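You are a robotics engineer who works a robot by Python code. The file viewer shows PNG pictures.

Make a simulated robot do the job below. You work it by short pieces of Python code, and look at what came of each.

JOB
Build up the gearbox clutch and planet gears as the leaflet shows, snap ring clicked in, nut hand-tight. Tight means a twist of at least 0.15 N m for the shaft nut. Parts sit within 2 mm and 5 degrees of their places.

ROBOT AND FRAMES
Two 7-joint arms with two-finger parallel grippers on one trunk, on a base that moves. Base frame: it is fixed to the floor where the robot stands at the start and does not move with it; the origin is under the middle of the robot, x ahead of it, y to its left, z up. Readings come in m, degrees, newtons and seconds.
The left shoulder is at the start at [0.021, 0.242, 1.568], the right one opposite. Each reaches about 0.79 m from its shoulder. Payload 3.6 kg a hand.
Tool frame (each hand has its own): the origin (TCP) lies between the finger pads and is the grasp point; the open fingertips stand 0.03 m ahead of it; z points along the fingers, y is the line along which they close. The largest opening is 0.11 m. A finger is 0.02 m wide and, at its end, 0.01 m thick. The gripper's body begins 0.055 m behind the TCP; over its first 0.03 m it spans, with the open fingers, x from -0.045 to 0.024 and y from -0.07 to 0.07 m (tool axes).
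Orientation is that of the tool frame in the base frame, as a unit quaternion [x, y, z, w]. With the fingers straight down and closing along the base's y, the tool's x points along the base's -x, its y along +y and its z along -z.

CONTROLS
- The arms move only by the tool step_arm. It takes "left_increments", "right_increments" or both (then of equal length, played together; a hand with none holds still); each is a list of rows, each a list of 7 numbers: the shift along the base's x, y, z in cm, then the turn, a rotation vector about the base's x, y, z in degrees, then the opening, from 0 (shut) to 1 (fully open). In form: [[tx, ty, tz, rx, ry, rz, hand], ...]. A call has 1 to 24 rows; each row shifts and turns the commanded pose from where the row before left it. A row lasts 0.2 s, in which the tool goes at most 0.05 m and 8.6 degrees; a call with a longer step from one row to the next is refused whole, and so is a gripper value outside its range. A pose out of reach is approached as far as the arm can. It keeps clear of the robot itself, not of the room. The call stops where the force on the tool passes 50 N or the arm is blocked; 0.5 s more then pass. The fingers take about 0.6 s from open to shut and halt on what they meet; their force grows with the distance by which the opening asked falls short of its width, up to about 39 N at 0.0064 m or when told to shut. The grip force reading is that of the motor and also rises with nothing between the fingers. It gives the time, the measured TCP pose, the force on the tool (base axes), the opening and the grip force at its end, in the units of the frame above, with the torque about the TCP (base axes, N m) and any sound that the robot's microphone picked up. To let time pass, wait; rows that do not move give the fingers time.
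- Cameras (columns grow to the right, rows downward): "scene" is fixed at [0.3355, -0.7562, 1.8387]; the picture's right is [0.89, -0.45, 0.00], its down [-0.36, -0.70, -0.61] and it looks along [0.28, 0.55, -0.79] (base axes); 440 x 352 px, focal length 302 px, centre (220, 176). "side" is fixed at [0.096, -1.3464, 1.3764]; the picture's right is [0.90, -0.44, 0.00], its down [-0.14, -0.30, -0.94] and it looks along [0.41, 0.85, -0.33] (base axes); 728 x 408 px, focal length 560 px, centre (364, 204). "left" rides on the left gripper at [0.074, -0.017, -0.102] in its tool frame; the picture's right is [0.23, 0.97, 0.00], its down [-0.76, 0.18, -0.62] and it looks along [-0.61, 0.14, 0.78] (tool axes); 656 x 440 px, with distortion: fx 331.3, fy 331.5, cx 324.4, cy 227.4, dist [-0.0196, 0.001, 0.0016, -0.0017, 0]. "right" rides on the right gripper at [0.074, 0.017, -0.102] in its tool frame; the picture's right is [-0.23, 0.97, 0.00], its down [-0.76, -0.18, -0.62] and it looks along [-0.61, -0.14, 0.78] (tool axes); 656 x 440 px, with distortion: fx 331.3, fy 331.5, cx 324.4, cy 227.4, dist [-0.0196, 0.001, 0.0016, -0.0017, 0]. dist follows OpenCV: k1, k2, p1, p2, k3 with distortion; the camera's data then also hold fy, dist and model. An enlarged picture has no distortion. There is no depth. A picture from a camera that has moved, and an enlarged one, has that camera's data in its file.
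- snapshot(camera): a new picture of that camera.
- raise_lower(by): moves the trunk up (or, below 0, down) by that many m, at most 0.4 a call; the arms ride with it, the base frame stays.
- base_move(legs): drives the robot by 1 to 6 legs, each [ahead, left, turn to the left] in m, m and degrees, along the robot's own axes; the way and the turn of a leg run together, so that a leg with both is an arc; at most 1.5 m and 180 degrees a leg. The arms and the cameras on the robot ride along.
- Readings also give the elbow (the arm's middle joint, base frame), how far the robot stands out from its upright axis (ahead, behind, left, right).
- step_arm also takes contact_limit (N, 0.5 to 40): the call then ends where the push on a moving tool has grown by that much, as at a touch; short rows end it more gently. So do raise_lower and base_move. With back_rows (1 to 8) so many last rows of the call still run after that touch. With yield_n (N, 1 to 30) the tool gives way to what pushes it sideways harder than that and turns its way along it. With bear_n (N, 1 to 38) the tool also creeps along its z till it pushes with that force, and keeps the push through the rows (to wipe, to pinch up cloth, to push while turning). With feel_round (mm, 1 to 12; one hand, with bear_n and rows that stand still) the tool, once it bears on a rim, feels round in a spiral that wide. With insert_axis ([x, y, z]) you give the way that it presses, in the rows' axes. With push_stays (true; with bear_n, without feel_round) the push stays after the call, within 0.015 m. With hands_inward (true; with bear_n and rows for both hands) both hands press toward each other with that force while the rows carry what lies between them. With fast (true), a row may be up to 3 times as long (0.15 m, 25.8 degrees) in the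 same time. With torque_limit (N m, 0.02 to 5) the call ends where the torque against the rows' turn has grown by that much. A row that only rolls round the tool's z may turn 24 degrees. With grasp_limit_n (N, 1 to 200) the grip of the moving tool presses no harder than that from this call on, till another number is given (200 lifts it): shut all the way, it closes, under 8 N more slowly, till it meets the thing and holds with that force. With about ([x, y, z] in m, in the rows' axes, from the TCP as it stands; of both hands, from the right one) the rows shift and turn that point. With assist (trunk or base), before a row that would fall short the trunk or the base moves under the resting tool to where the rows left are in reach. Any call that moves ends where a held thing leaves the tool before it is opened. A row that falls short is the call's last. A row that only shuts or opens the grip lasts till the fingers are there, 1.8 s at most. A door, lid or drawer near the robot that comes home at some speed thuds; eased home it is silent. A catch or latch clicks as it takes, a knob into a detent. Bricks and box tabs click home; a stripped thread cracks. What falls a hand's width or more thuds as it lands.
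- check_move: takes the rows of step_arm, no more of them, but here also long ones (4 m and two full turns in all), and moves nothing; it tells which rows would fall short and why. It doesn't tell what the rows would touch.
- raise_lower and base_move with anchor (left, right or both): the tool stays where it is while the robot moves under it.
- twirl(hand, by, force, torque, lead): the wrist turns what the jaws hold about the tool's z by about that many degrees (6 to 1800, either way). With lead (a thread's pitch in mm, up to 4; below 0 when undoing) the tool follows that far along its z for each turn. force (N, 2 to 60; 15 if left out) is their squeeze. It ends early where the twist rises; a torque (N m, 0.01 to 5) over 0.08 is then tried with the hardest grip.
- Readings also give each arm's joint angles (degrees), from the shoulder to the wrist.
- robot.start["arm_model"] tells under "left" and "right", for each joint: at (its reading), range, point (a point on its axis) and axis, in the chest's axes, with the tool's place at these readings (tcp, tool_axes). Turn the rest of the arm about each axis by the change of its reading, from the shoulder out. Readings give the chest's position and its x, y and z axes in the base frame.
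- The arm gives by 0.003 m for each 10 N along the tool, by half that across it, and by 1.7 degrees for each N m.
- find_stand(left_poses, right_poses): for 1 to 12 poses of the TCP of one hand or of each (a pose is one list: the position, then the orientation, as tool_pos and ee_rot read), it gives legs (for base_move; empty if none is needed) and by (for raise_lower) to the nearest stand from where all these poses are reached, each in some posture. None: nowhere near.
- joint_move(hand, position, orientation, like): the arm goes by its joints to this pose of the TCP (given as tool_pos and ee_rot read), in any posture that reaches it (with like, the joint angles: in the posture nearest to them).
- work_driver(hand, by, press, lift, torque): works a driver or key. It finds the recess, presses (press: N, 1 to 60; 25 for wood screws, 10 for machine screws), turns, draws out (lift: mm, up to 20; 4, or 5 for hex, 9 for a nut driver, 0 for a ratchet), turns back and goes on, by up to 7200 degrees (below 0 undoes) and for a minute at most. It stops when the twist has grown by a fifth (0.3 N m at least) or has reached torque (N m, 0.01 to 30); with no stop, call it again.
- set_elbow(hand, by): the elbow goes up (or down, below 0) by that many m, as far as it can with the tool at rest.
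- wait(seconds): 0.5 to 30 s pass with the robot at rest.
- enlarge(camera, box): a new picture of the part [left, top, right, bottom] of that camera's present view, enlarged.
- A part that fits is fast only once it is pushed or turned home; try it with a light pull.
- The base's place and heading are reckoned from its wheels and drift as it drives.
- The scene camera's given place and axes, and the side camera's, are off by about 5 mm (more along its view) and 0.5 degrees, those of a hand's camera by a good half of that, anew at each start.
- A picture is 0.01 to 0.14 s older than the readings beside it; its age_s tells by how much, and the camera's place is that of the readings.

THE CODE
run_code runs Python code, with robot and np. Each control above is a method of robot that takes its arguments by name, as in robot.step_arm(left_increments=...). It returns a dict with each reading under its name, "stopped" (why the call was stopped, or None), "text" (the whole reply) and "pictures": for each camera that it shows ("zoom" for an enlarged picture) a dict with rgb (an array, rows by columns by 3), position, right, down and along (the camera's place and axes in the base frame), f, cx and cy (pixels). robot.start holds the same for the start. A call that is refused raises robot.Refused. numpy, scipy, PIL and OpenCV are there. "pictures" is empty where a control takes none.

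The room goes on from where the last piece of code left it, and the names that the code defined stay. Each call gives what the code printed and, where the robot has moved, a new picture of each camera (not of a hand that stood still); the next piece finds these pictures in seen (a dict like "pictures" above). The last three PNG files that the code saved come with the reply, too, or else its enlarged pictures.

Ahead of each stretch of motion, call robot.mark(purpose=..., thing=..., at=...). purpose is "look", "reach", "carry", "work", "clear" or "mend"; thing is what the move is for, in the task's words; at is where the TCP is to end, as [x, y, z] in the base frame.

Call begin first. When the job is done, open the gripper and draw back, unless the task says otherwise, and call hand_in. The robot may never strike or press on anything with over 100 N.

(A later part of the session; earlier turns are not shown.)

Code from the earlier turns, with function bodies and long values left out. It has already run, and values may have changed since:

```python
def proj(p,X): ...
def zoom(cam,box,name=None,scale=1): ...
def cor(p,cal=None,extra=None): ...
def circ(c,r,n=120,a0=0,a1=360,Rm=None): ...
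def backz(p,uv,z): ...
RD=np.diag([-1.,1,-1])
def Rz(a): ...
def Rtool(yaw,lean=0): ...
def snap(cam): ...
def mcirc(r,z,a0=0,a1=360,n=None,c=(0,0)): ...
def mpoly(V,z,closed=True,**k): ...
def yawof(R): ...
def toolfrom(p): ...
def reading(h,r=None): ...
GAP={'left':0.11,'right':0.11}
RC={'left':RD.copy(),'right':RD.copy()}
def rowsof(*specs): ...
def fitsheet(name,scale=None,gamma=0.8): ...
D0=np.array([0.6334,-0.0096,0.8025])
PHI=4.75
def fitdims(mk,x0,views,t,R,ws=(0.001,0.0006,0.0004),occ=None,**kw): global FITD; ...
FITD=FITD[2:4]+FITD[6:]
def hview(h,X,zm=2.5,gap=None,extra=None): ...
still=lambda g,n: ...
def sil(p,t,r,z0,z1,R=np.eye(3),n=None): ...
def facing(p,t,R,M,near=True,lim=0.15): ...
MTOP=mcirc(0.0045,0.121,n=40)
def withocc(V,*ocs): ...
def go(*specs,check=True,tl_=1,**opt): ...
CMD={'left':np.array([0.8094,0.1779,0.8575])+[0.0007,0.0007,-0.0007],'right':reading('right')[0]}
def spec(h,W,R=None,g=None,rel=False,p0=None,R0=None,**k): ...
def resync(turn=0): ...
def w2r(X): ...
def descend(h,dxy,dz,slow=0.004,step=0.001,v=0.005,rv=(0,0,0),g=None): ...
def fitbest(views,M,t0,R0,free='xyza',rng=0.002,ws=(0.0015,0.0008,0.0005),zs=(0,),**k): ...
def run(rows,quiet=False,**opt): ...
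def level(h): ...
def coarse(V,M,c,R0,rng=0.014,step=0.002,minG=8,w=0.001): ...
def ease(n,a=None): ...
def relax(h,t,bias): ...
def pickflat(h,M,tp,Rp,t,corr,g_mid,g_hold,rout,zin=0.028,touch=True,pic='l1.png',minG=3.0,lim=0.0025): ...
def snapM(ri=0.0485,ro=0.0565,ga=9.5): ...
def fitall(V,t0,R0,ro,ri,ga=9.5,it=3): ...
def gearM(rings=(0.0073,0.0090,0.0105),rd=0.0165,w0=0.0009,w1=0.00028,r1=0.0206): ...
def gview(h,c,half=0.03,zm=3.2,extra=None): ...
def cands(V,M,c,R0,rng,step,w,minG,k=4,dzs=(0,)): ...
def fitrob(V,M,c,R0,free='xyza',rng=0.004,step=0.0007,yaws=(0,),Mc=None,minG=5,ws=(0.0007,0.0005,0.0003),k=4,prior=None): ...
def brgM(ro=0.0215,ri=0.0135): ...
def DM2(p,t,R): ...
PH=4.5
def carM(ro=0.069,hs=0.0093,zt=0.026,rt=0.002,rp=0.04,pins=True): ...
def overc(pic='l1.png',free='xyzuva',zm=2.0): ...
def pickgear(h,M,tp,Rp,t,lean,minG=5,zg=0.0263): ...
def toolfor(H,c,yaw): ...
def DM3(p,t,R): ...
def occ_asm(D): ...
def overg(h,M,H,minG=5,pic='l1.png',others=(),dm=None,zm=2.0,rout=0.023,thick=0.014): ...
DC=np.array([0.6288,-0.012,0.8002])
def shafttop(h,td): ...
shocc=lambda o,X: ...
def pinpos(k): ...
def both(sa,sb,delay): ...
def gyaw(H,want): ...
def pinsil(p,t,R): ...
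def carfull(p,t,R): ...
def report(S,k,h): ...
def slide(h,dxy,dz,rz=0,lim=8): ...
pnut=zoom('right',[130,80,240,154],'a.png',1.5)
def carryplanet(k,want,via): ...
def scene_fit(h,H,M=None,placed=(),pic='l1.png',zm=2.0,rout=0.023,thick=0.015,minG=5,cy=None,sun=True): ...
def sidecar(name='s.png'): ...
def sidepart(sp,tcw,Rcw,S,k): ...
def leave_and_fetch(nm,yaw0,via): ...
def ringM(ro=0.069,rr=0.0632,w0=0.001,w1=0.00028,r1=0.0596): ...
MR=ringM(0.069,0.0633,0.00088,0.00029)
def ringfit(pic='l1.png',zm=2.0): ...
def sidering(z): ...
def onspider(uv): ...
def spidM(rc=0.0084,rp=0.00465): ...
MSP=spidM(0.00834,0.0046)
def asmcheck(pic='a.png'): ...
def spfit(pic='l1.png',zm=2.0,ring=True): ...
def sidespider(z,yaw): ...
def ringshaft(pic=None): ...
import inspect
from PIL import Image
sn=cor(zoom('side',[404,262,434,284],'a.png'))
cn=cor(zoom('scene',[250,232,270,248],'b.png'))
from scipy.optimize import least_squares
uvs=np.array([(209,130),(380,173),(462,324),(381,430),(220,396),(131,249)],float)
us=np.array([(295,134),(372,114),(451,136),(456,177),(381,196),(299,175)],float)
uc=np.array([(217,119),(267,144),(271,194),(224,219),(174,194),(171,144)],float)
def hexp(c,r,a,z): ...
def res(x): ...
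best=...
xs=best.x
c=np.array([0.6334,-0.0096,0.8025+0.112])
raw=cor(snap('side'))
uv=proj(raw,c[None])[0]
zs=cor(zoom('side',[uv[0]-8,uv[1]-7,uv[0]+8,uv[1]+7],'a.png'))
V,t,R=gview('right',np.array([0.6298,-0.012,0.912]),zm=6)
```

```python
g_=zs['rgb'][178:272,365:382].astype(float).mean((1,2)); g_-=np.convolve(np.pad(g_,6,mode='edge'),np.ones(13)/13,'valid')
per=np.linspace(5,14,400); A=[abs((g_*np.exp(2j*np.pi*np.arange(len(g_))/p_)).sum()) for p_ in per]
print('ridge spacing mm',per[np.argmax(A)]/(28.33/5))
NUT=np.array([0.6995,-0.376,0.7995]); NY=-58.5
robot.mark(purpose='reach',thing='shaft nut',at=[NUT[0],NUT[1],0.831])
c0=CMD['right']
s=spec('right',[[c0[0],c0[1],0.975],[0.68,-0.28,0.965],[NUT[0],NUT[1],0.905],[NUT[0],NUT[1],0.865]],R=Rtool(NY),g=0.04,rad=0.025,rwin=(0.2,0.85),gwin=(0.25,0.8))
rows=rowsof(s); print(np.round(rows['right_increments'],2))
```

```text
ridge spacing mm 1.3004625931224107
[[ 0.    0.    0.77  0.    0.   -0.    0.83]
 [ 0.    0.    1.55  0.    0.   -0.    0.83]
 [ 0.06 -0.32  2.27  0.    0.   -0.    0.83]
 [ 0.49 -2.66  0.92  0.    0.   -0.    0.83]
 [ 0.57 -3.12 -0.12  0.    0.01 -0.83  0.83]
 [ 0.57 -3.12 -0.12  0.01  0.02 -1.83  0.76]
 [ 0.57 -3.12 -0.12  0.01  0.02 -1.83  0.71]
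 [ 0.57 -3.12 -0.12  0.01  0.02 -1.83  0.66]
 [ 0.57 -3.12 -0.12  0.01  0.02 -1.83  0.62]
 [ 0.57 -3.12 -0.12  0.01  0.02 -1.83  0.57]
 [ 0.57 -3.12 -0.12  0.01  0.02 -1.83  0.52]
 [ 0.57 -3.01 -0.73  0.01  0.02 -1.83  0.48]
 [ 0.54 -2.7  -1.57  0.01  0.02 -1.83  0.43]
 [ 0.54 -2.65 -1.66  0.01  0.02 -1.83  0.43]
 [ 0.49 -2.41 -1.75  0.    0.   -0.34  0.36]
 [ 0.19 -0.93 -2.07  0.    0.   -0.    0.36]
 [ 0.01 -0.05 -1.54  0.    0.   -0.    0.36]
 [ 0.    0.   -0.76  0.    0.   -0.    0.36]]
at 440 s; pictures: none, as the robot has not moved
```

```python
r=go(s)
RH=0.0127
def hexV(r,a=0): an=np.radians(a+60*np.arange(6)); return np.c_[r*np.cos(an),r*np.sin(an)]
MNT=np.vstack([mpoly(hexV(RH),0.0),mcirc(0.0062,0.0,n=24)])
print(MNT.shape)
V,t,R=gview('right',NUT+[0,0,0.01],zm=4)
Image.fromarray(V[0][0]['rgb']).save('b.png')
tn,Rn,info=fitrob(V,MNT,NUT+[0,0,0.0138],Rz(1.5),Mc=MNT,free='xyza',rng=0.004,step=0.0007); print(tn,yawof(Rn),info,t,R.T@(tn-t))
fitsheet('a.png')
```

```text
t 443.9 stopped None
  right [0.696, -0.3768, 0.8634] [0.488, 0.873, -0.001, 0.001] F [-0.6, 0.5, -0.5] M [-0.02, 0.02, -0.02] gap 0.0403 gf 0.1 
     elbow [0.6165, -0.6235, 1.1807] q [92.7, 49.4, -115.1, 113.3, -126.9, 77.4, -65.7]
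  > right joints allow a turn about the tool's z of: [270.0, -120.0]
(84, 6)
[ 0.6975 -0.3747  0.8143] 1.4670690373427455 {'n': 84, 'found': 82, 'inl': 82, 'rms': 0.065} [ 0.6965 -0.3771  0.8641] [0.0017 0.0021 0.0498]
at 444 s; pictures: scene, right, side, b.png, a.png
```

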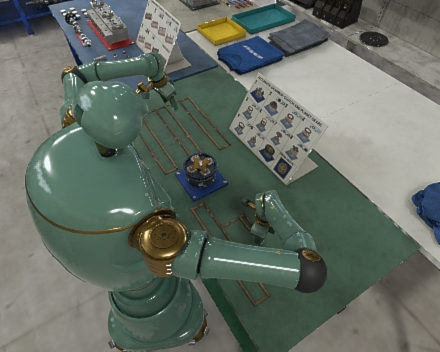

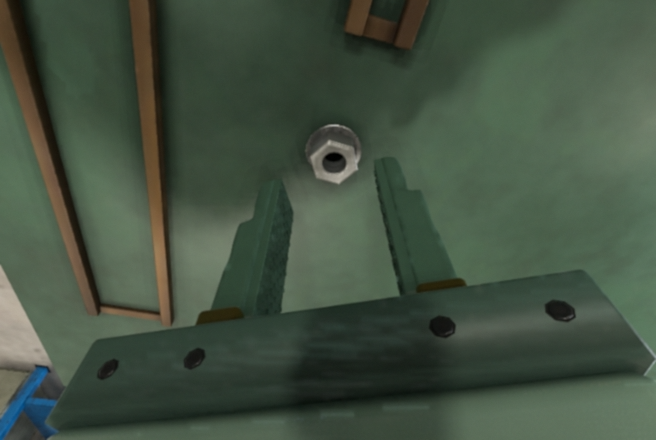

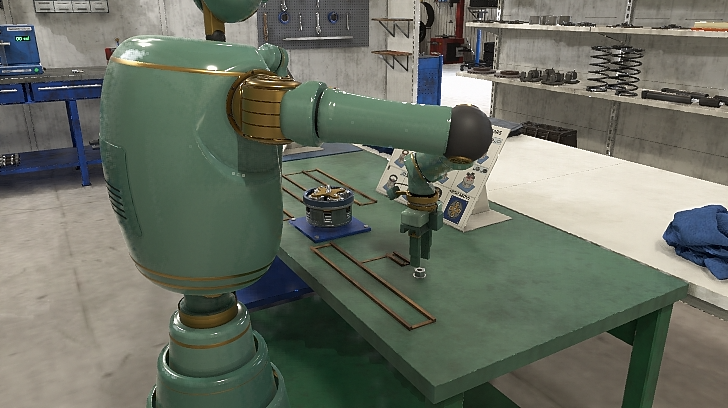

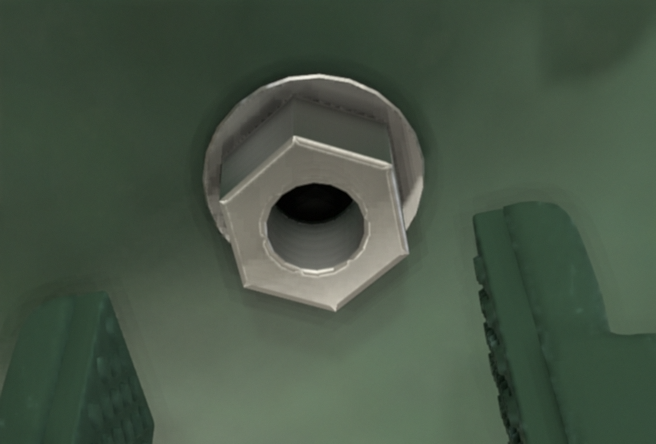

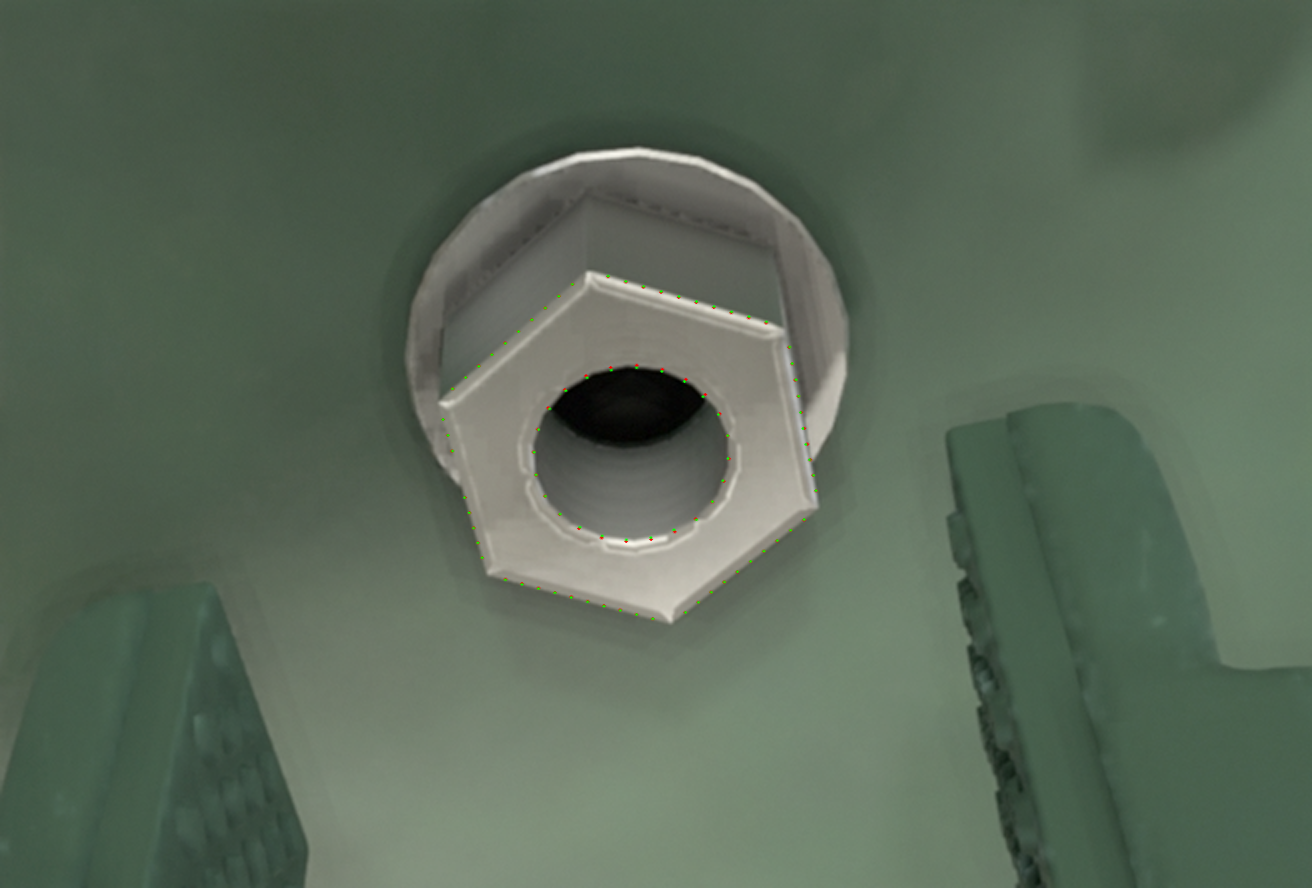

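```python
def mkn(x): 
    hb=mpoly(hexV(RH),-x[0]); hb=facing(V[0][0],tn,Rn,hb,lim=0.6)
    fl=facing(V[0][0],tn,Rn,mcirc(x[2],-x[1],n=60),lim=-0.1)
    return np.vstack([hb,fl])
print(fitdims(mkn,[0.012,0.013,0.015],V,tn,Rn,minG=3)); fitsheet('b.png')
asmcheck('a.png')
```

```text
(array([0.0124, 0.0128, 0.0149]), 40, 39, 0.024)
ring [ 0.01  0.99 96.2 ] -0.58 1163 1445
shaft [ 0.4   0.58 -0.8 ] 102 109
planet 0 [0.44 0.73 0.38] -1.08 218 332
planet 1 [-0.18  0.83  0.24] -2.13 224 314
planet 2 [-0.72 -0.39 -0.06] -2.39 245 376
planet 3 [ 0.2   1.3  -0.35] 1.60 259 377
ring - shaft [-0.39  0.41 97.  ]
at 444 s; pictures: b.png, a.png
```

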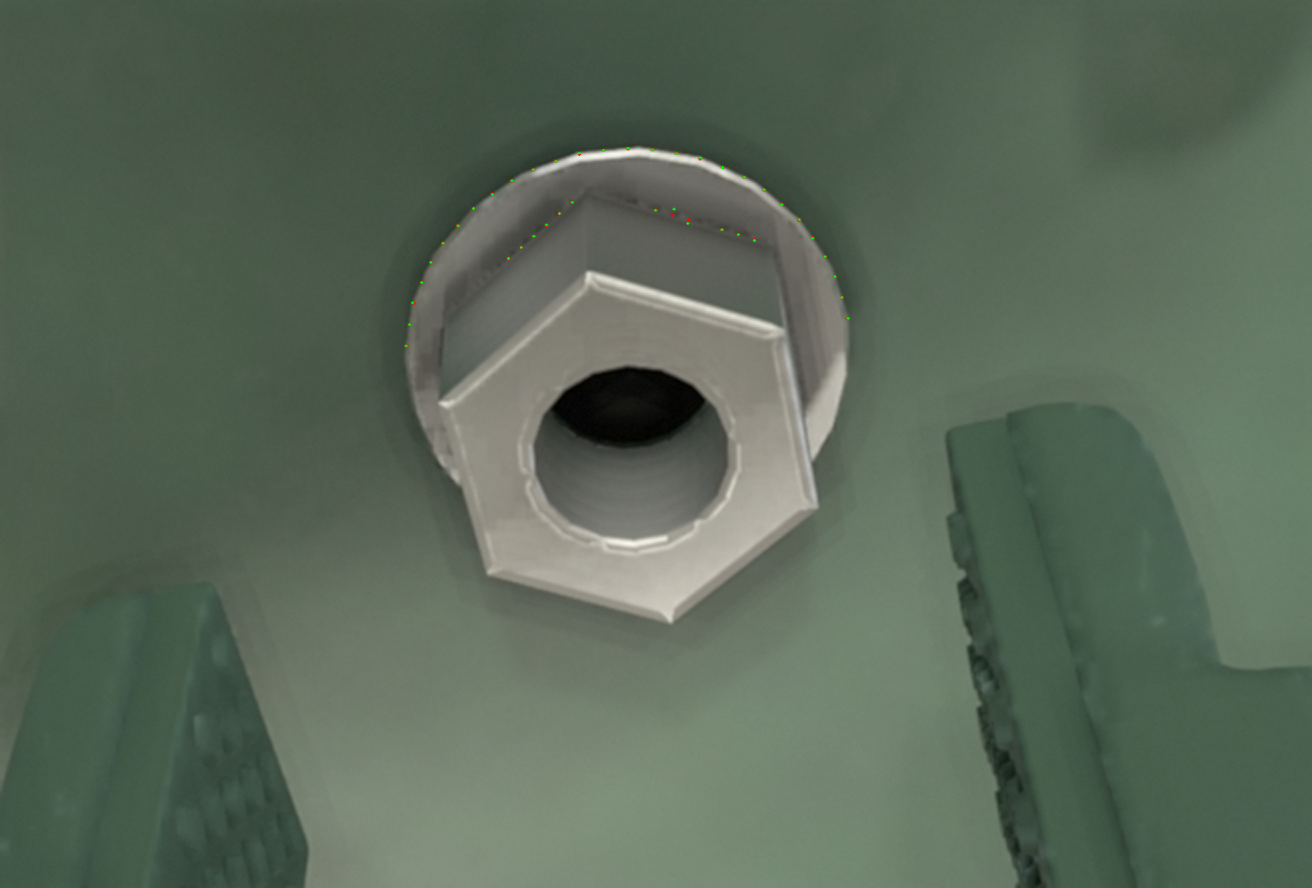

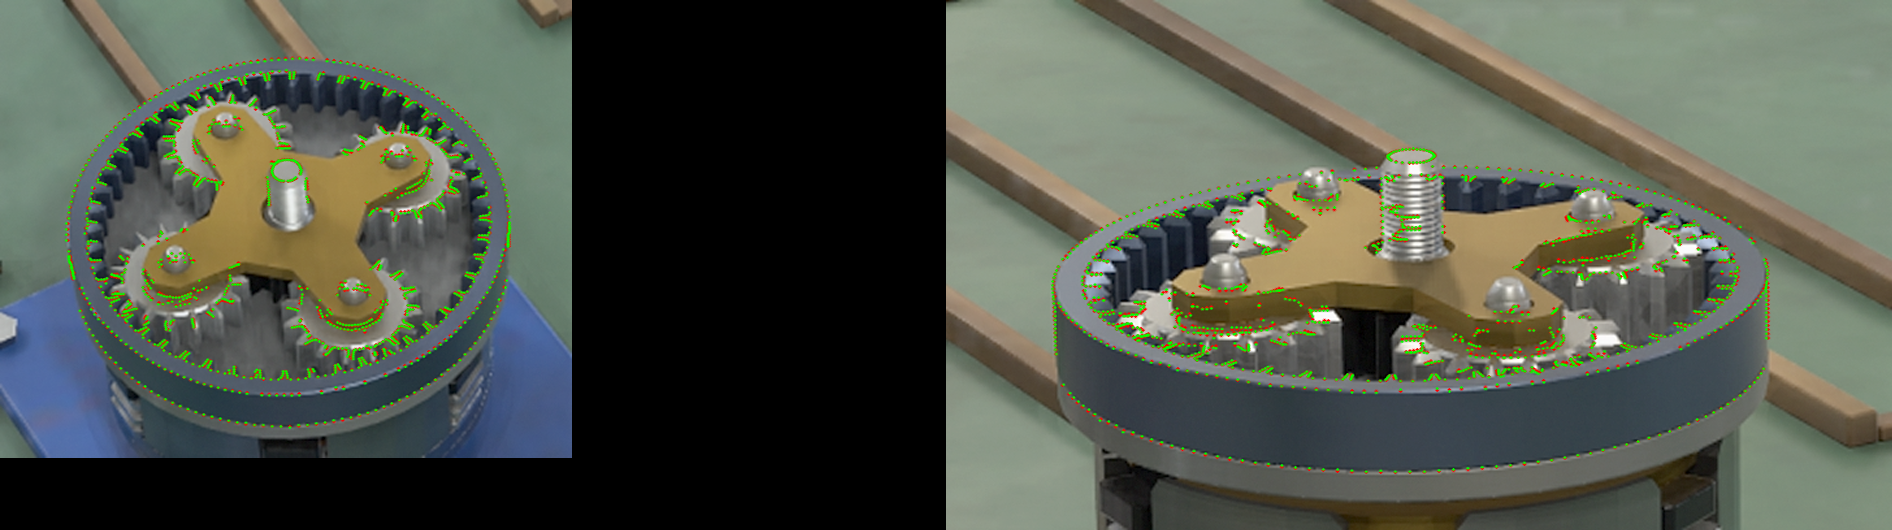

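```python
d=tn-t-R@[0,0,0.0498]
r=run(descend('right',(d[0]-0.0005,d[1]),-0.022,slow=0.003,step=0.003,v=0.007,g=0.034))
def nutin(c,zm=4,free='xyza',R0=None,rng=0.003):
    V,t,R=gview('right',c,zm=zm)
    tn,Rn,info=fitrob(V,MNT,c,Rz(1.5) if R0 is None else R0,Mc=MNT,free=free,rng=rng,step=0.0007,minG=3)
    print('nut',tn.round(4),'yaw %.2f'%yawof(Rn),info,'in tool',(R.T@(tn-t)*1000).round(2),'tool yaw %.2f'%yawof(R@RD.T),'tilt',np.degrees(R[:2,2]).round(2)); return tn,Rn,t,R,V
tn,Rn,t,R,V=nutin(tn); fitsheet('a.png')
```

```text
t 445.0 stopped None
  right [0.6982, -0.3735, 0.8419] [0.488, 0.873, -0.001, 0.001] F [0.3, 0.2, 0.1] M [0.05, 0.0, -0.03] gap 0.034 gf 0.1 
     elbow [0.616, -0.618, 1.169] q [89.6, 47.8, -115.3, 110.5, -128.1, 75.0, -64.8]
  > right joints allow a turn about the tool's z of: [270.0, -120.0]
nut [ 0.6979 -0.3745  0.814 ] yaw 1.49 {'n': 84, 'found': 84, 'inl': 84, 'rms': 0.075} in tool [ 0.46 -0.44 27.23] tool yaw -58.59 tilt [ 0.08 -0.3 ]
at 445 s; pictures: scene, right, side, a.png
```

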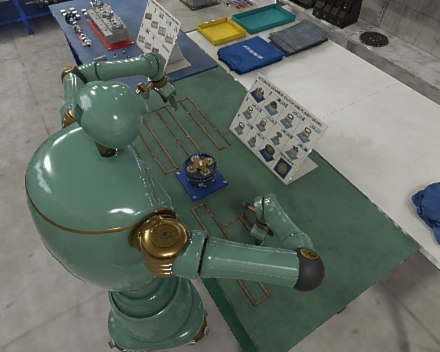

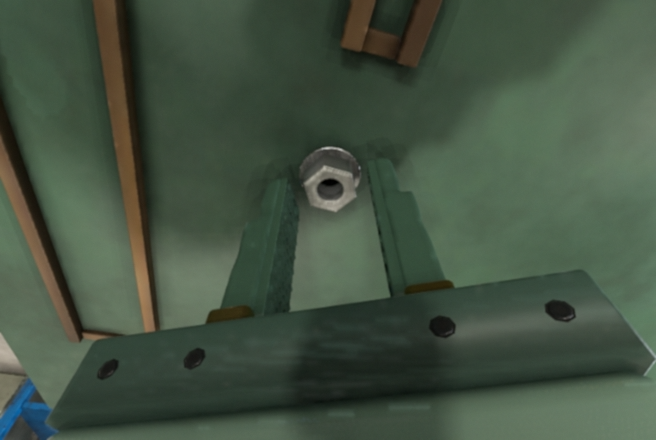

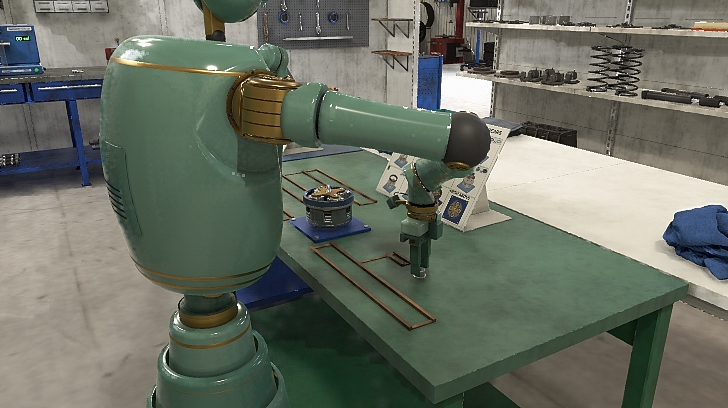

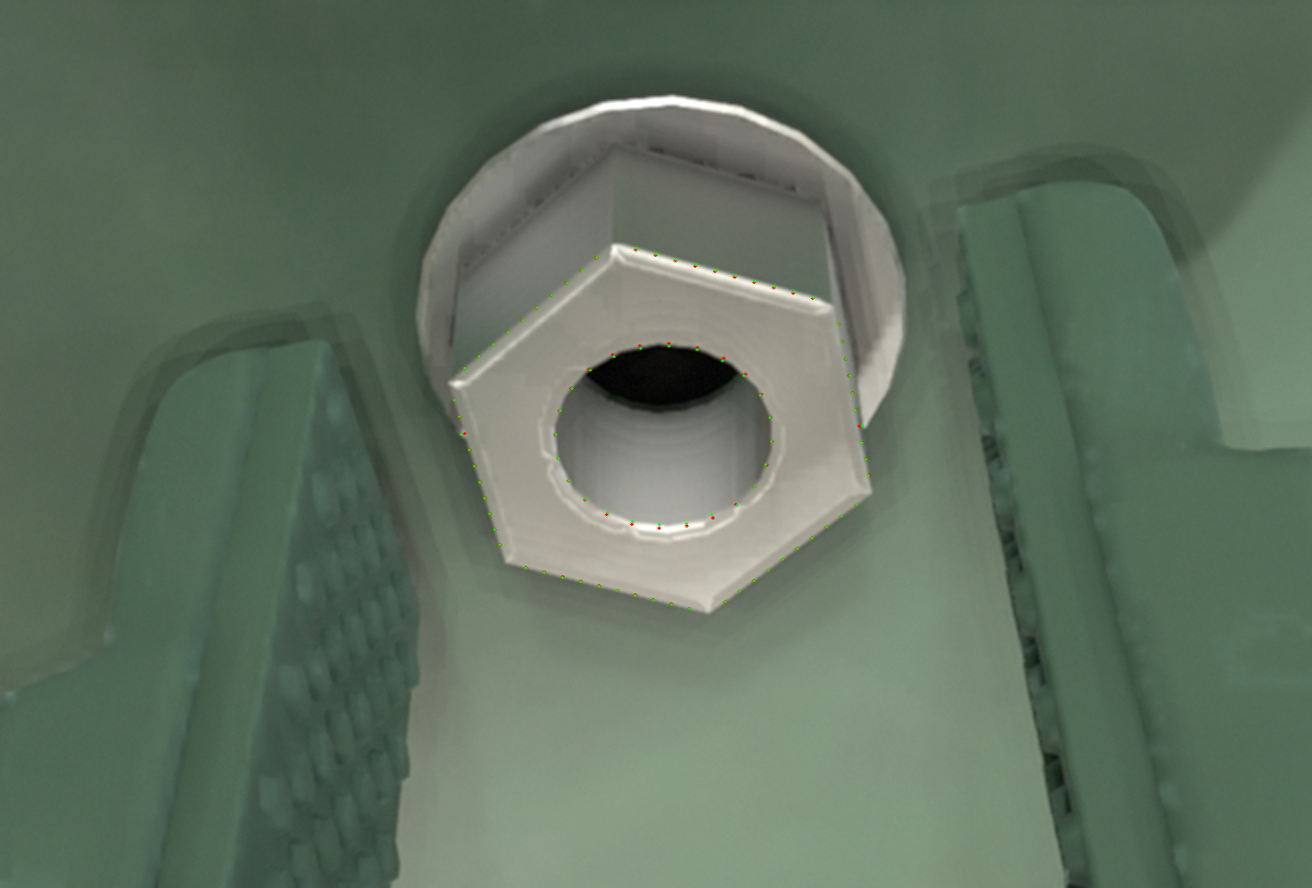

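```python
d=tn-t-R@[0,0,0.0272]
rows=descend('right',(d[0],d[1]),-0.006,slow=0.002,step=0.002,v=0.002,g=0.030)['right_increments']
rows+=still(0.023,1)+still(0.0165,3)
r=run({'right_increments':rows})
tn,Rn,t,R,V=nutin(tn); fitsheet('a.png')
sn=cor(zoom('side',[404,254,434,284],'b.png'))
```

```text
t 447.3 stopped None
  right [0.6978, -0.3741, 0.8373] [0.488, 0.873, -0.001, 0.002] F [0.3, -0.1, 1.0] M [0.03, 0.02, 0.04] gap 0.0211 gf 23.9 
     elbow [0.6152, -0.6147, 1.1669] q [88.8, 47.7, -115.3, 110.1, -128.6, 74.3, -64.3]
  > right joints allow a turn about the tool's z of: [270.0, -120.0]
nut [ 0.6979 -0.3755  0.8149] yaw 0.32 {'n': 57, 'found': 57, 'inl': 57, 'rms': 0.082} in tool [-0.55  0.18 21.37] tool yaw -58.61 tilt [ 0.14 -0.22]
at 447 s; pictures: scene, right, side, a.png, b.png
```

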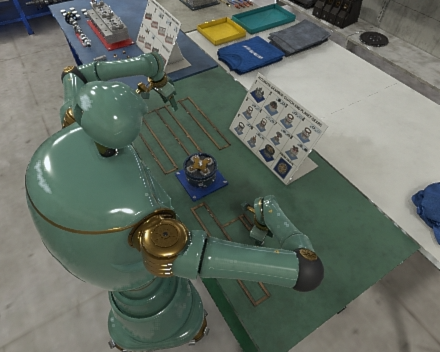

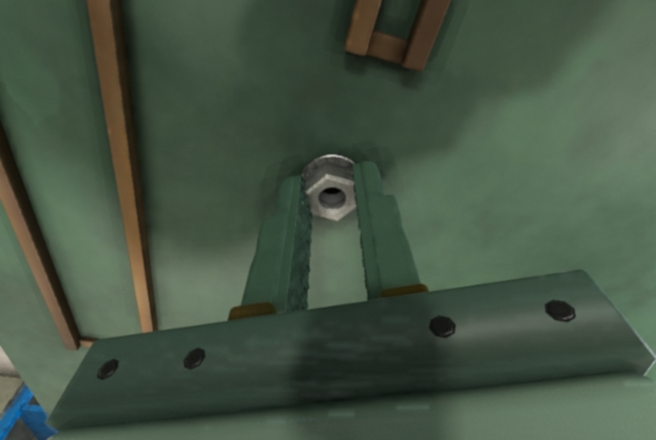

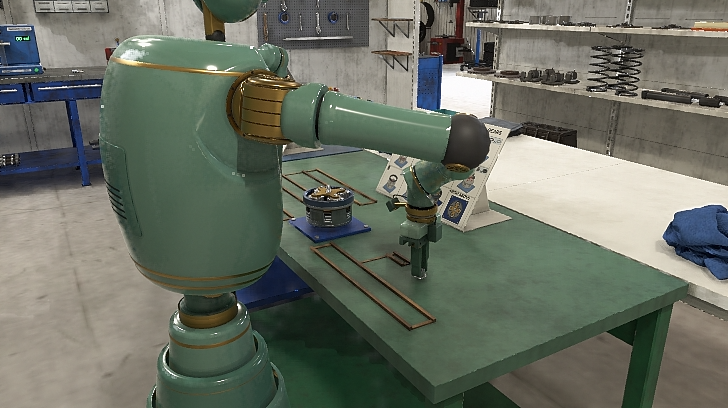

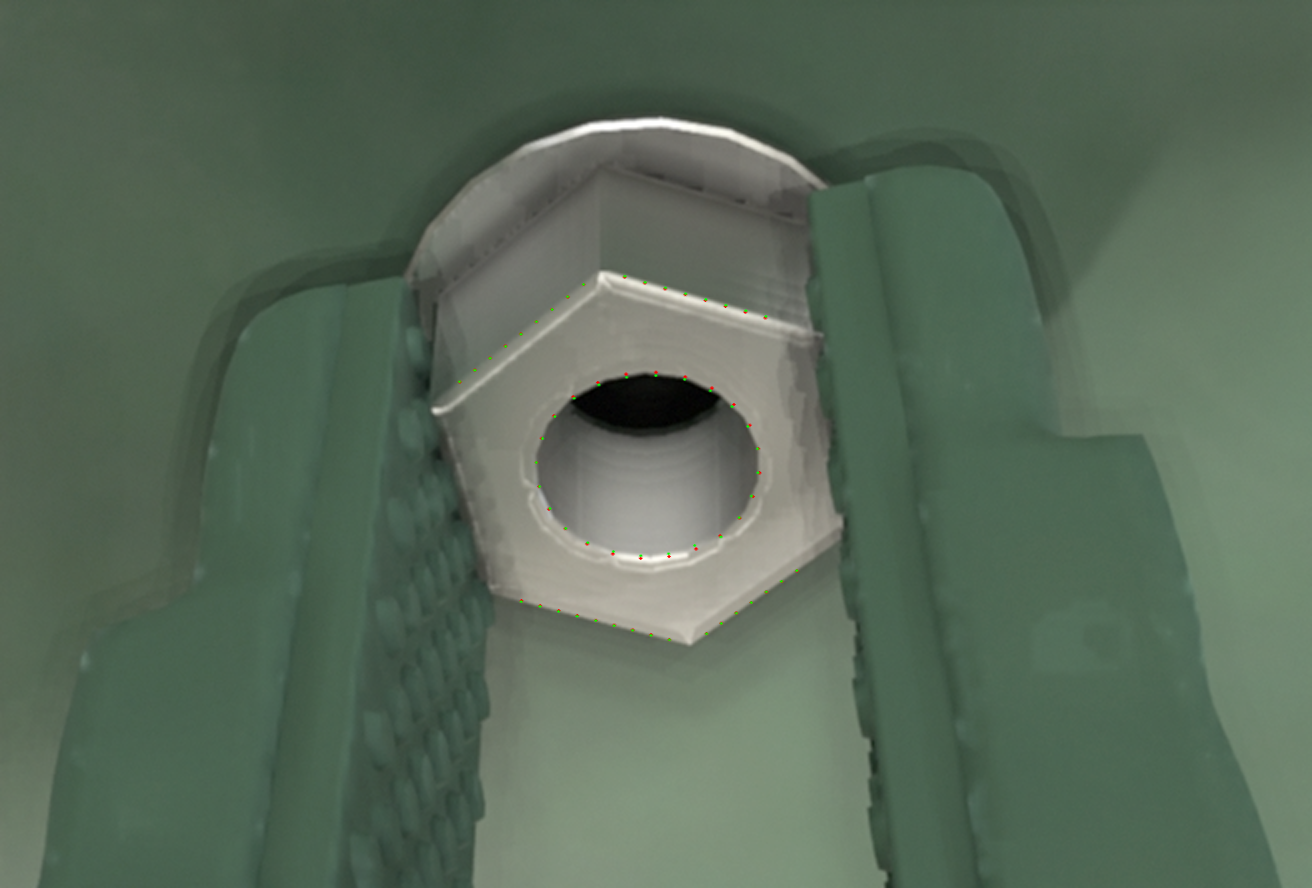

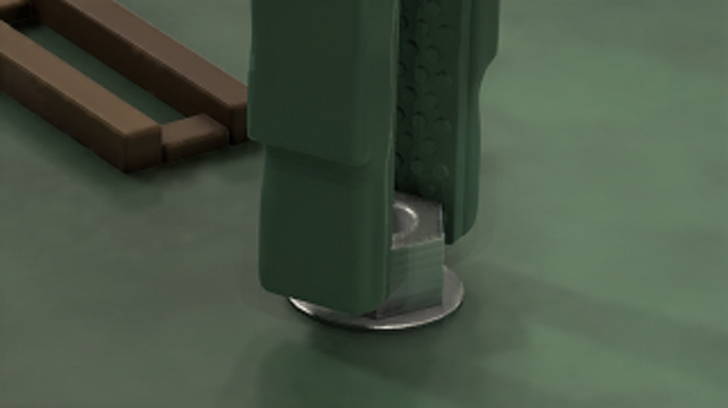

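```python
HN=(R.T@(tn-t),R.T@Rn)
c0=CMD['right']; SY=-25.5
robot.mark(purpose='carry',thing='shaft nut',at=[0.6298,-0.0117,0.953])
s=spec('right',[[c0[0],c0[1],0.875],[0.668,-0.2,0.982],[0.6300,-0.0116,0.987],[0.6300,-0.0116,0.972]],R=Rtool(SY),rad=0.04,rwin=(0.1,0.85))
r=go(s)
def nutshaft(pic='a.png',nut=True):
    t,R=toolfrom(snap('right')); c=t+R@HN[0]
    V,t,R=gview('right',(c+np.r_[0.6298,-0.012,0.92])/2,zm=3.5); F=[]
    tn,Rn,i1=fitrob(V,MNT,t+R@HN[0],R@HN[1],Mc=MNT,free='xyza',rng=0.0015,step=0.0007,minG=3); F.append(list(FITD))
    print('nut in tool',(R.T@(tn-t)*1000).round(2),i1,'tilt',np.degrees(R[:2,2]).round(2))
    ts,Rs,i2=fitrob(V,MTOP,np.array([0.6296,-0.012,0.8003]),np.eye(3),Mc=MTOP,free='xy',rng=0.003,ws=(0.0008,0.0005),k=3); F.append(list(FITD))
    nb=tn+R[:,2]*0.0133
    print('shaft',ts.round(4),i2,'shaft top - nut bottom',((ts+[0,0,0.121]-nb)*1000).round(2),'in tool',(R.T@(ts+[0,0,0.121]-nb)*1000).round(2))
    globals()['FITD']=[(F[0][i][0],np.vstack([f[i][1] for f in F]),np.vstack([f[i][2] for f in F])) for i in range(len(F[0]))]
    fitsheet(pic,gamma=0.8); return tn,Rn,ts,t,R
tn,Rn,ts,t,R=nutshaft()
sd=cor(zoom('side',[318,174,340,192],'b.png'))
```

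```text
t 451.1 stopped None
  right [0.6274, -0.0125, 0.9715] [0.223, 0.975, 0.002, 0.001] F [-0.6, -0.1, -0.7] M [-0.02, 0.05, -0.03] gap 0.0211 gf 23.7 
     elbow [0.6353, -0.2972, 1.2215] q [100.6, -13.1, -103.6, 75.8, -110.6, 91.6, -84.0]
  > right joints allow a turn about the tool's z of: [280.0, -90.0]
nut in tool [-0.56  0.18 21.29] {'n': 57, 'found': 53, 'inl': 53, 'rms': 0.057} tilt [0.33 0.25]
shaft [ 0.6301 -0.0108  0.8003] {'n': 40, 'found': 19, 'inl': 18, 'rms': 0.135} shaft top - nut bottom [  1.08   0.74 -13.75] in tool [-0.61  1.05 13.76]
at 451 s; pictures: scene, right, side, a.png, b.png
```

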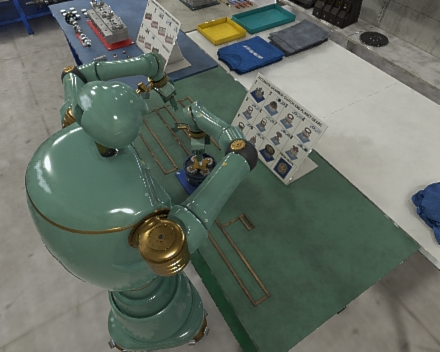

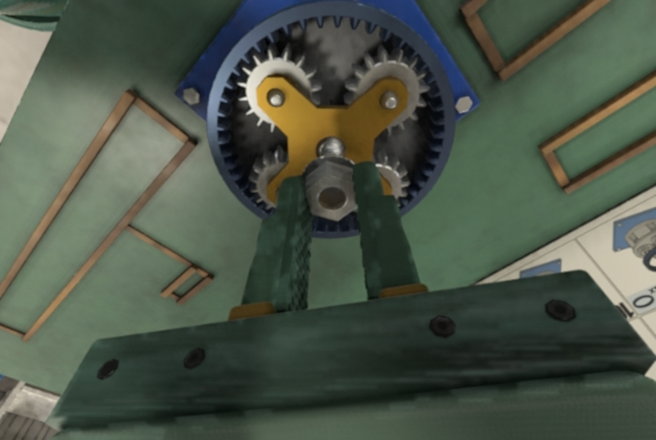

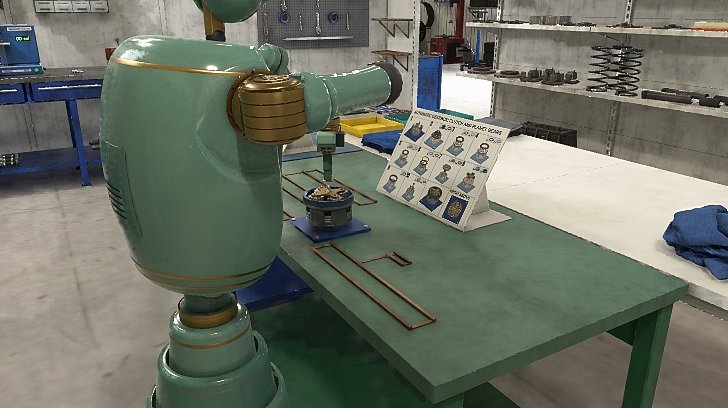

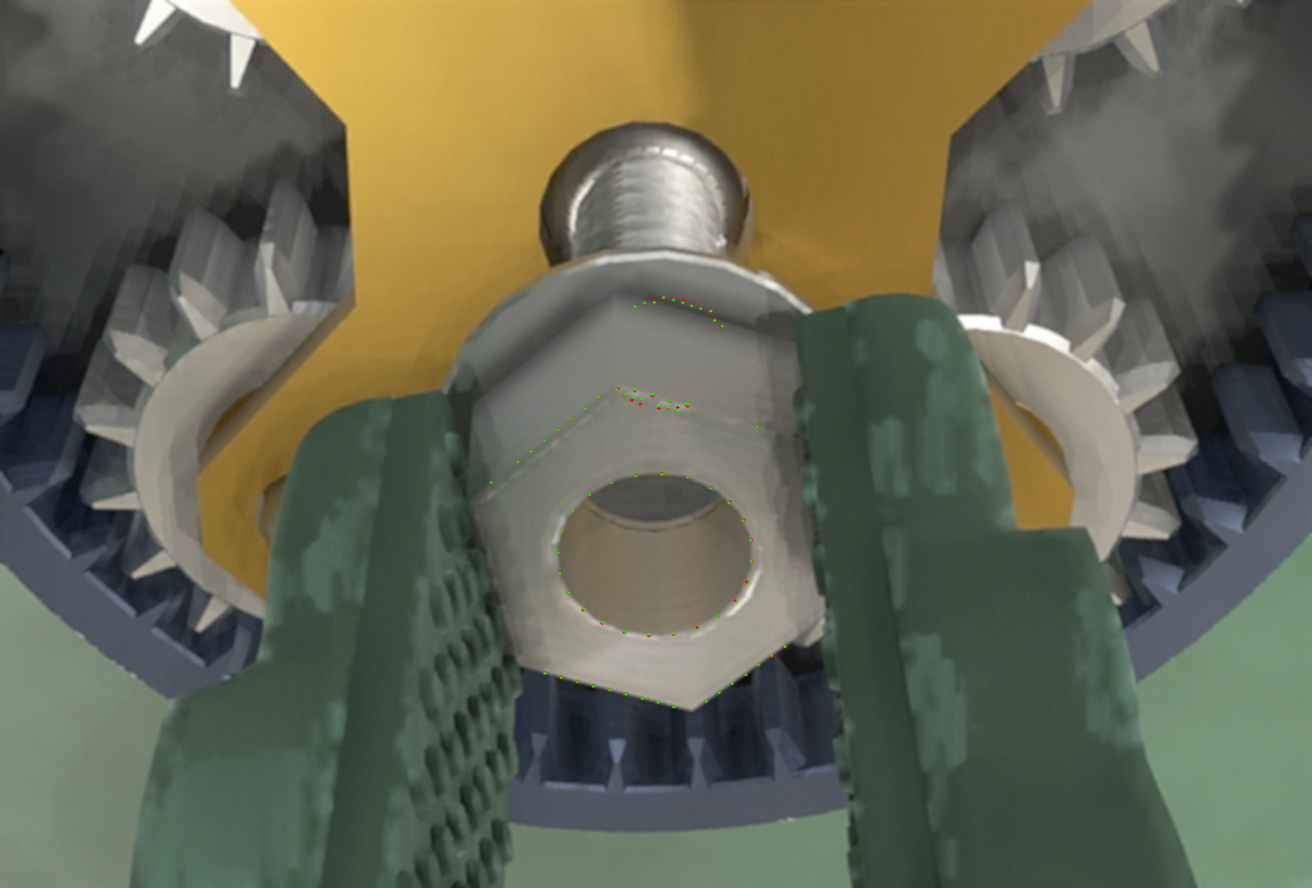

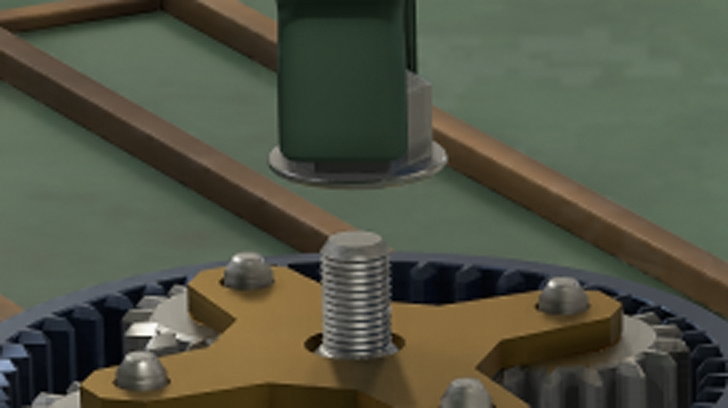

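```python
def occ_nut(tn,Rn):
    def f(o,X):
        out=np.zeros(len(X),bool)
        for dz,r_ in((0.0,0.0135),(0.006,0.0135),(0.0128,0.016)):
            z=tn[2]-dz; s_=(z-o[2])/(X[:,2]-o[2]); Pq=o+(X-o)*s_[:,None]; out|=(s_<1)&(np.hypot(Pq[:,0]-tn[0],Pq[:,1]-tn[1])<r_)
        return out
    return f
def axisfrom(pic=None,tn=None):
    V,t,R=hview('right',circ(DC+[0,0,0.096],0.072),2.0); F=[]
    tn=t+R@HN[0] if tn is None else tn
    V=withocc(V,occ_nut(tn,None))
    tr_,Rr_,info=fitrob(V,MR,np.r_[0.6293,-0.0118,DC[2]+0.0966],Rz(3.9),Mc=MR[:192:2],rng=0.003,step=0.001,ws=(0.001,0.0007,0.0004),minG=3,k=3); F.append(list(FITD))
    t3,R3,i3=fitrob(withocc(V,occ_asm(DC)),MSP,tr_+[0,-0.0003,0.0054],Rz(4.95),free='xyza',rng=0.001,ws=(0.0008,0.0005),k=2); F.append(list(FITD))
    a1=tr_-[-0.0002,0.00031,0.0966]; a2=t3-[-0.00025,-0.00004,0.102]
    print('axis by ring',a1.round(4),info['inl'],'yaw %.2f'%yawof(Rr_),'by spider',a2.round(4),i3['inl'],'yaw %.2f'%yawof(R3))
    globals()['FITD']=[(F[0][i][0],np.vstack([f[i][1] for f in F]),np.vstack([f[i][2] for f in F])) for i in range(len(F[0]))]
    if pic: fitsheet(pic,gamma=0.7)
    a=(a1+a2)/2; nb=tn+R[:,2]*0.0133; e=a+[0,0,0.121]-nb
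    print('shaft top - nut bottom',(e*1000).round(2),'in tool',(R.T@e*1000).round(2),'| axis - tool',((a-t-R[:,2]*0.028)[:2]*1000).round(2))
    return a,t,R
a,t,R=axisfrom('a.png')
def fixednut(z0,pic='b.png'):
    sd=cor(zoom('side',[318,174,340,194])); sc=cor(zoom('scene',[190,148,210,168])); F=[]
    VV=[(sd,None),(sc,None)]
    t2,R2,info=fitbest(VV,lambda p,t,R:np.vstack([MTOP,sil(p,t,0.006,0.104,0.118,R,10)]) if p['cam']=='side' else sil(p,t,0.006,0.104,0.114,R,10),D0+[0.0004,0.0006,-0.0008],np.eye(3),free='xyz',ws=(0.0008,0.0006,0.0004),rng=0.0005,minG=3); F.append(list(FITD))
    t3,R3,i3=fitbest(VV,lambda p,t,R:facing(p,t,R,mcirc(0.015,0,n=90),lim=-0.15),t2+[0,0,z0],np.eye(3),free='xyz',ws=(0.0012,0.0006,0.0004),rng=0.001,minG=3,zs=(-0.001,0,0.001)); F.append(list(FITD))
    e=t3-t2; print('shaft',((t2-D0)*1000).round(2),info['inl'],'flange - shaft',(e*1000).round(2),i3['inl'],'along side right %.2f'%(e[:2]@[0.915,-0.403]*1000))
    globals()['FITD']=[(F[0][i][0],np.vstack([f[i][1] for f in F]),np.vstack([f[i][2] for f in F])) for i in range(len(F[0]))]
    fitsheet(pic,scale=1.3,gamma=0.7)
fixednut(0.135)
```

```text
axis by ring [ 0.6293 -0.0114  0.7986] 636 yaw 3.94 by spider [ 0.6293 -0.0114  0.7985] 273 yaw 5.04
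shaft top - nut bottom [  0.28   0.13 -15.39] in tool [-0.15  0.14 15.4 ] | axis - tool [0.89 0.09]
shaft [ 16.5   40.57 -14.35] 58 flange - shaft [  1.61   1.47 133.95] 61 along side right 0.88
at 451 s; pictures: a.png, b.png
```

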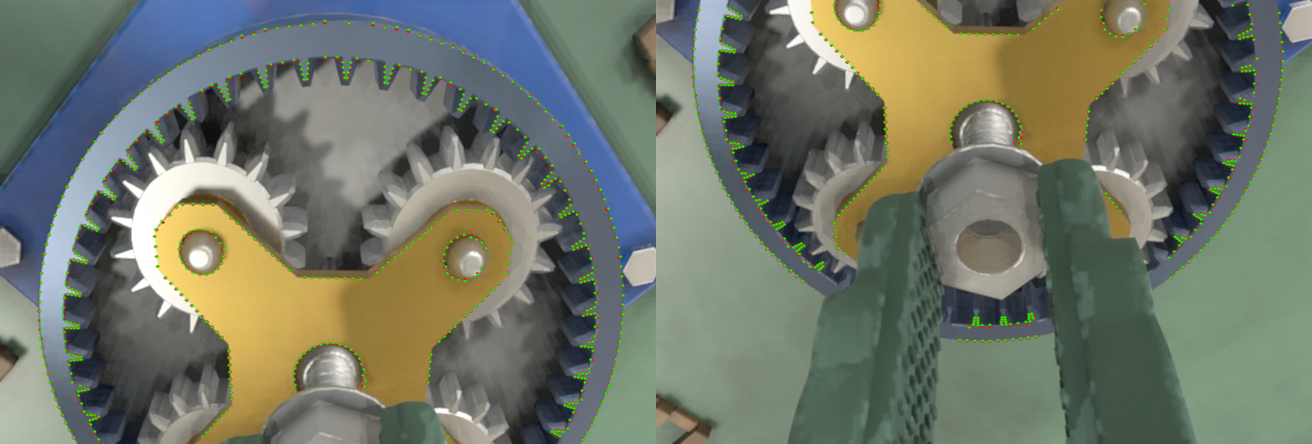

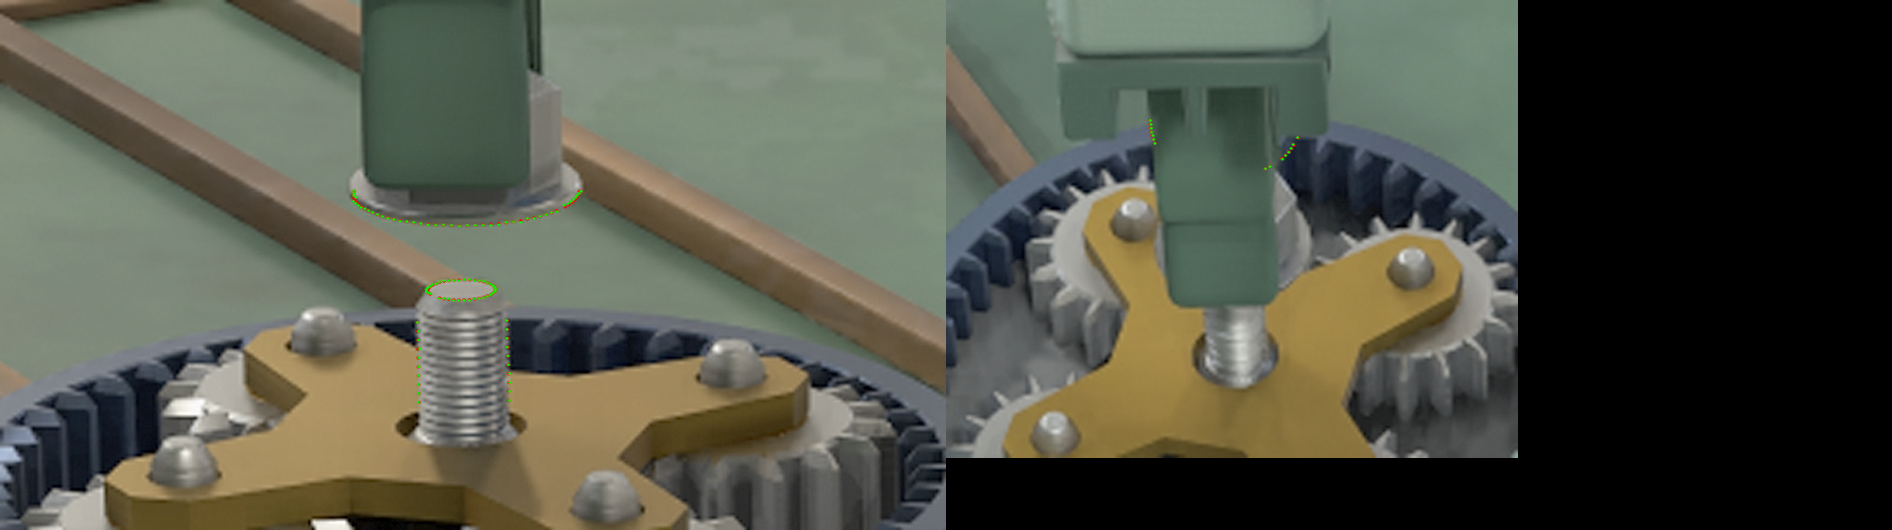

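```python
HN=(np.array([-0.00155,0.0004,0.0232]),HN[1])
r=run(descend('right',(-0.0008,0.0004),-0.0105,slow=0.002,step=0.002,v=0.003))
a,t,R=axisfrom(None)
def sidenut(z0,pic='b.png'):
    sd=cor(zoom('side',[319,178,339,194])); F=[]; VV=[(sd,None)]
    s0=D0+[0.0004,0.0006,-0.0008]
    t2,R2,info=fitbest(VV,lambda p,t,R:sil(p,t,0.006,0.104,min(0.118,z0-0.006),R,24),s0,np.eye(3),free='x',ws=(0.0008,0.0006,0.0004),rng=0.0003,minG=3); F.append(list(FITD))
    t3,R3,i3=fitbest(VV,lambda p,t,R:facing(p,t,R,mcirc(0.015,0,n=90),lim=-0.15),s0+[0,0,z0],np.eye(3),free='xz',ws=(0.0012,0.0006,0.0004),rng=0.0005,minG=3,zs=(-0.001,0,0.001)); F.append(list(FITD))
    e=t3-t2; print('shaft',((t2-s0)*1000).round(2),info['inl'],'flange - shaft',(e*1000).round(2),i3['inl'],'along side right %.2f'%(e[:2]@[0.928,-0.373]*1000))
    globals()['FITD']=[(F[0][i][0],np.vstack([f[i][1] for f in F]),np.vstack([f[i][2] for f in F])) for i in range(len(F[0]))]
    fitsheet(pic,scale=1.5,gamma=0.7)
sidenut(0.1235)
```

```text
t 452.2 stopped None
  right [0.6287, -0.0108, 0.9606] [0.223, 0.975, 0.002, 0.001] F [-0.6, -0.1, -1.0] M [0.03, 0.01, 0.0] gap 0.0211 gf 23.1 
     elbow [0.6353, -0.2964, 1.2197] q [99.5, -13.3, -104.3, 75.3, -111.0, 90.7, -83.6]
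  > right joints allow a turn about the tool's z of: [280.0, -90.0]
axis by ring [ 0.628  -0.0117  0.7988] 643 yaw 4.03 by spider [ 0.628  -0.0117  0.7987] 246 yaw 5.06
shaft top - nut bottom [-0.28 -0.27 -4.06] in tool [ 0.15 -0.38  4.06] | axis - tool [ 1.33 -0.56]
shaft [0.11 0.   0.  ] 40 flange - shaft [  0.09   0.   124.8 ] 42 along side right 0.08
at 452 s; pictures: scene, right, side, b.png
```

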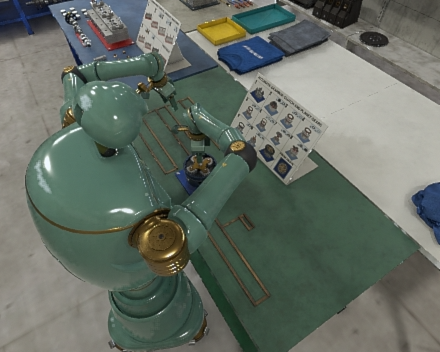

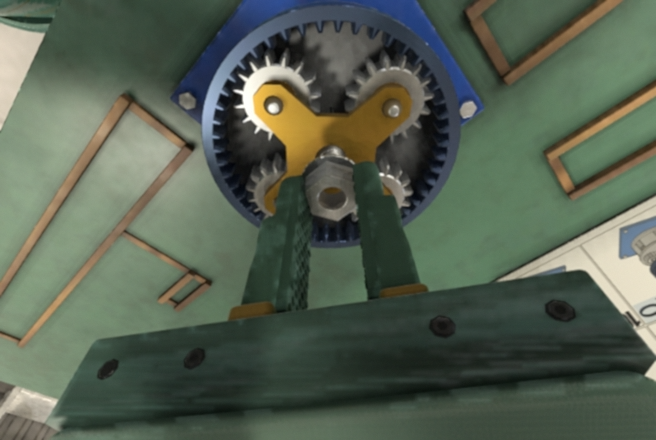

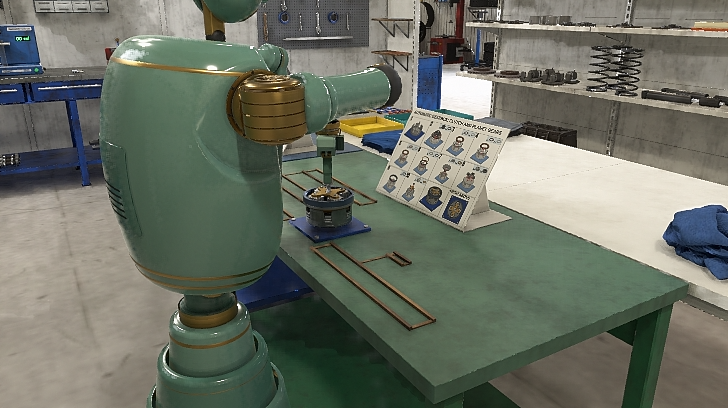

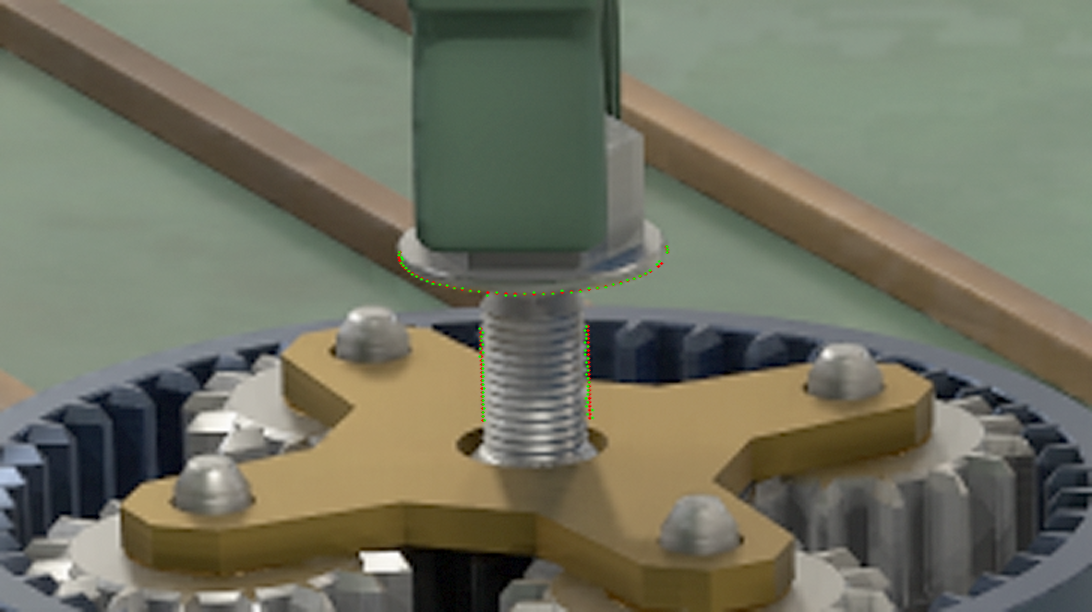

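```python
g=GAP['right']/0.11
rows=[[-0.007,-0.012,-0.1,0,0,0,g]]*2+[[0,0,-0.1,0,0,0,g]]*10
r=run({'right_increments':rows},contact_limit=3)
print(CMD['right'])
sidenut(0.1248-(0.9606-reading('right')[0][2]))
```

```text
t 454.9 stopped None
  right [0.6274, -0.0107, 0.9491] [0.222, 0.975, 0.003, 0.002] F [0.5, 0.6, -0.2] M [0.03, 0.01, 0.0] gap 0.0211 gf 23.6 
     elbow [0.6341, -0.2946, 1.2096] q [98.2, -13.4, -105.1, 75.2, -111.7, 89.5, -83.0]
  > right joints allow a turn about the tool's z of: [280.0, -90.0]
[ 0.6291 -0.0114  0.9495]
shaft [-0.  -0.3  0. ] 26 flange - shaft [ -0.14   0.3  113.2 ] 45 along side right -0.24
at 455 s; pictures: scene, right, side, b.png
```

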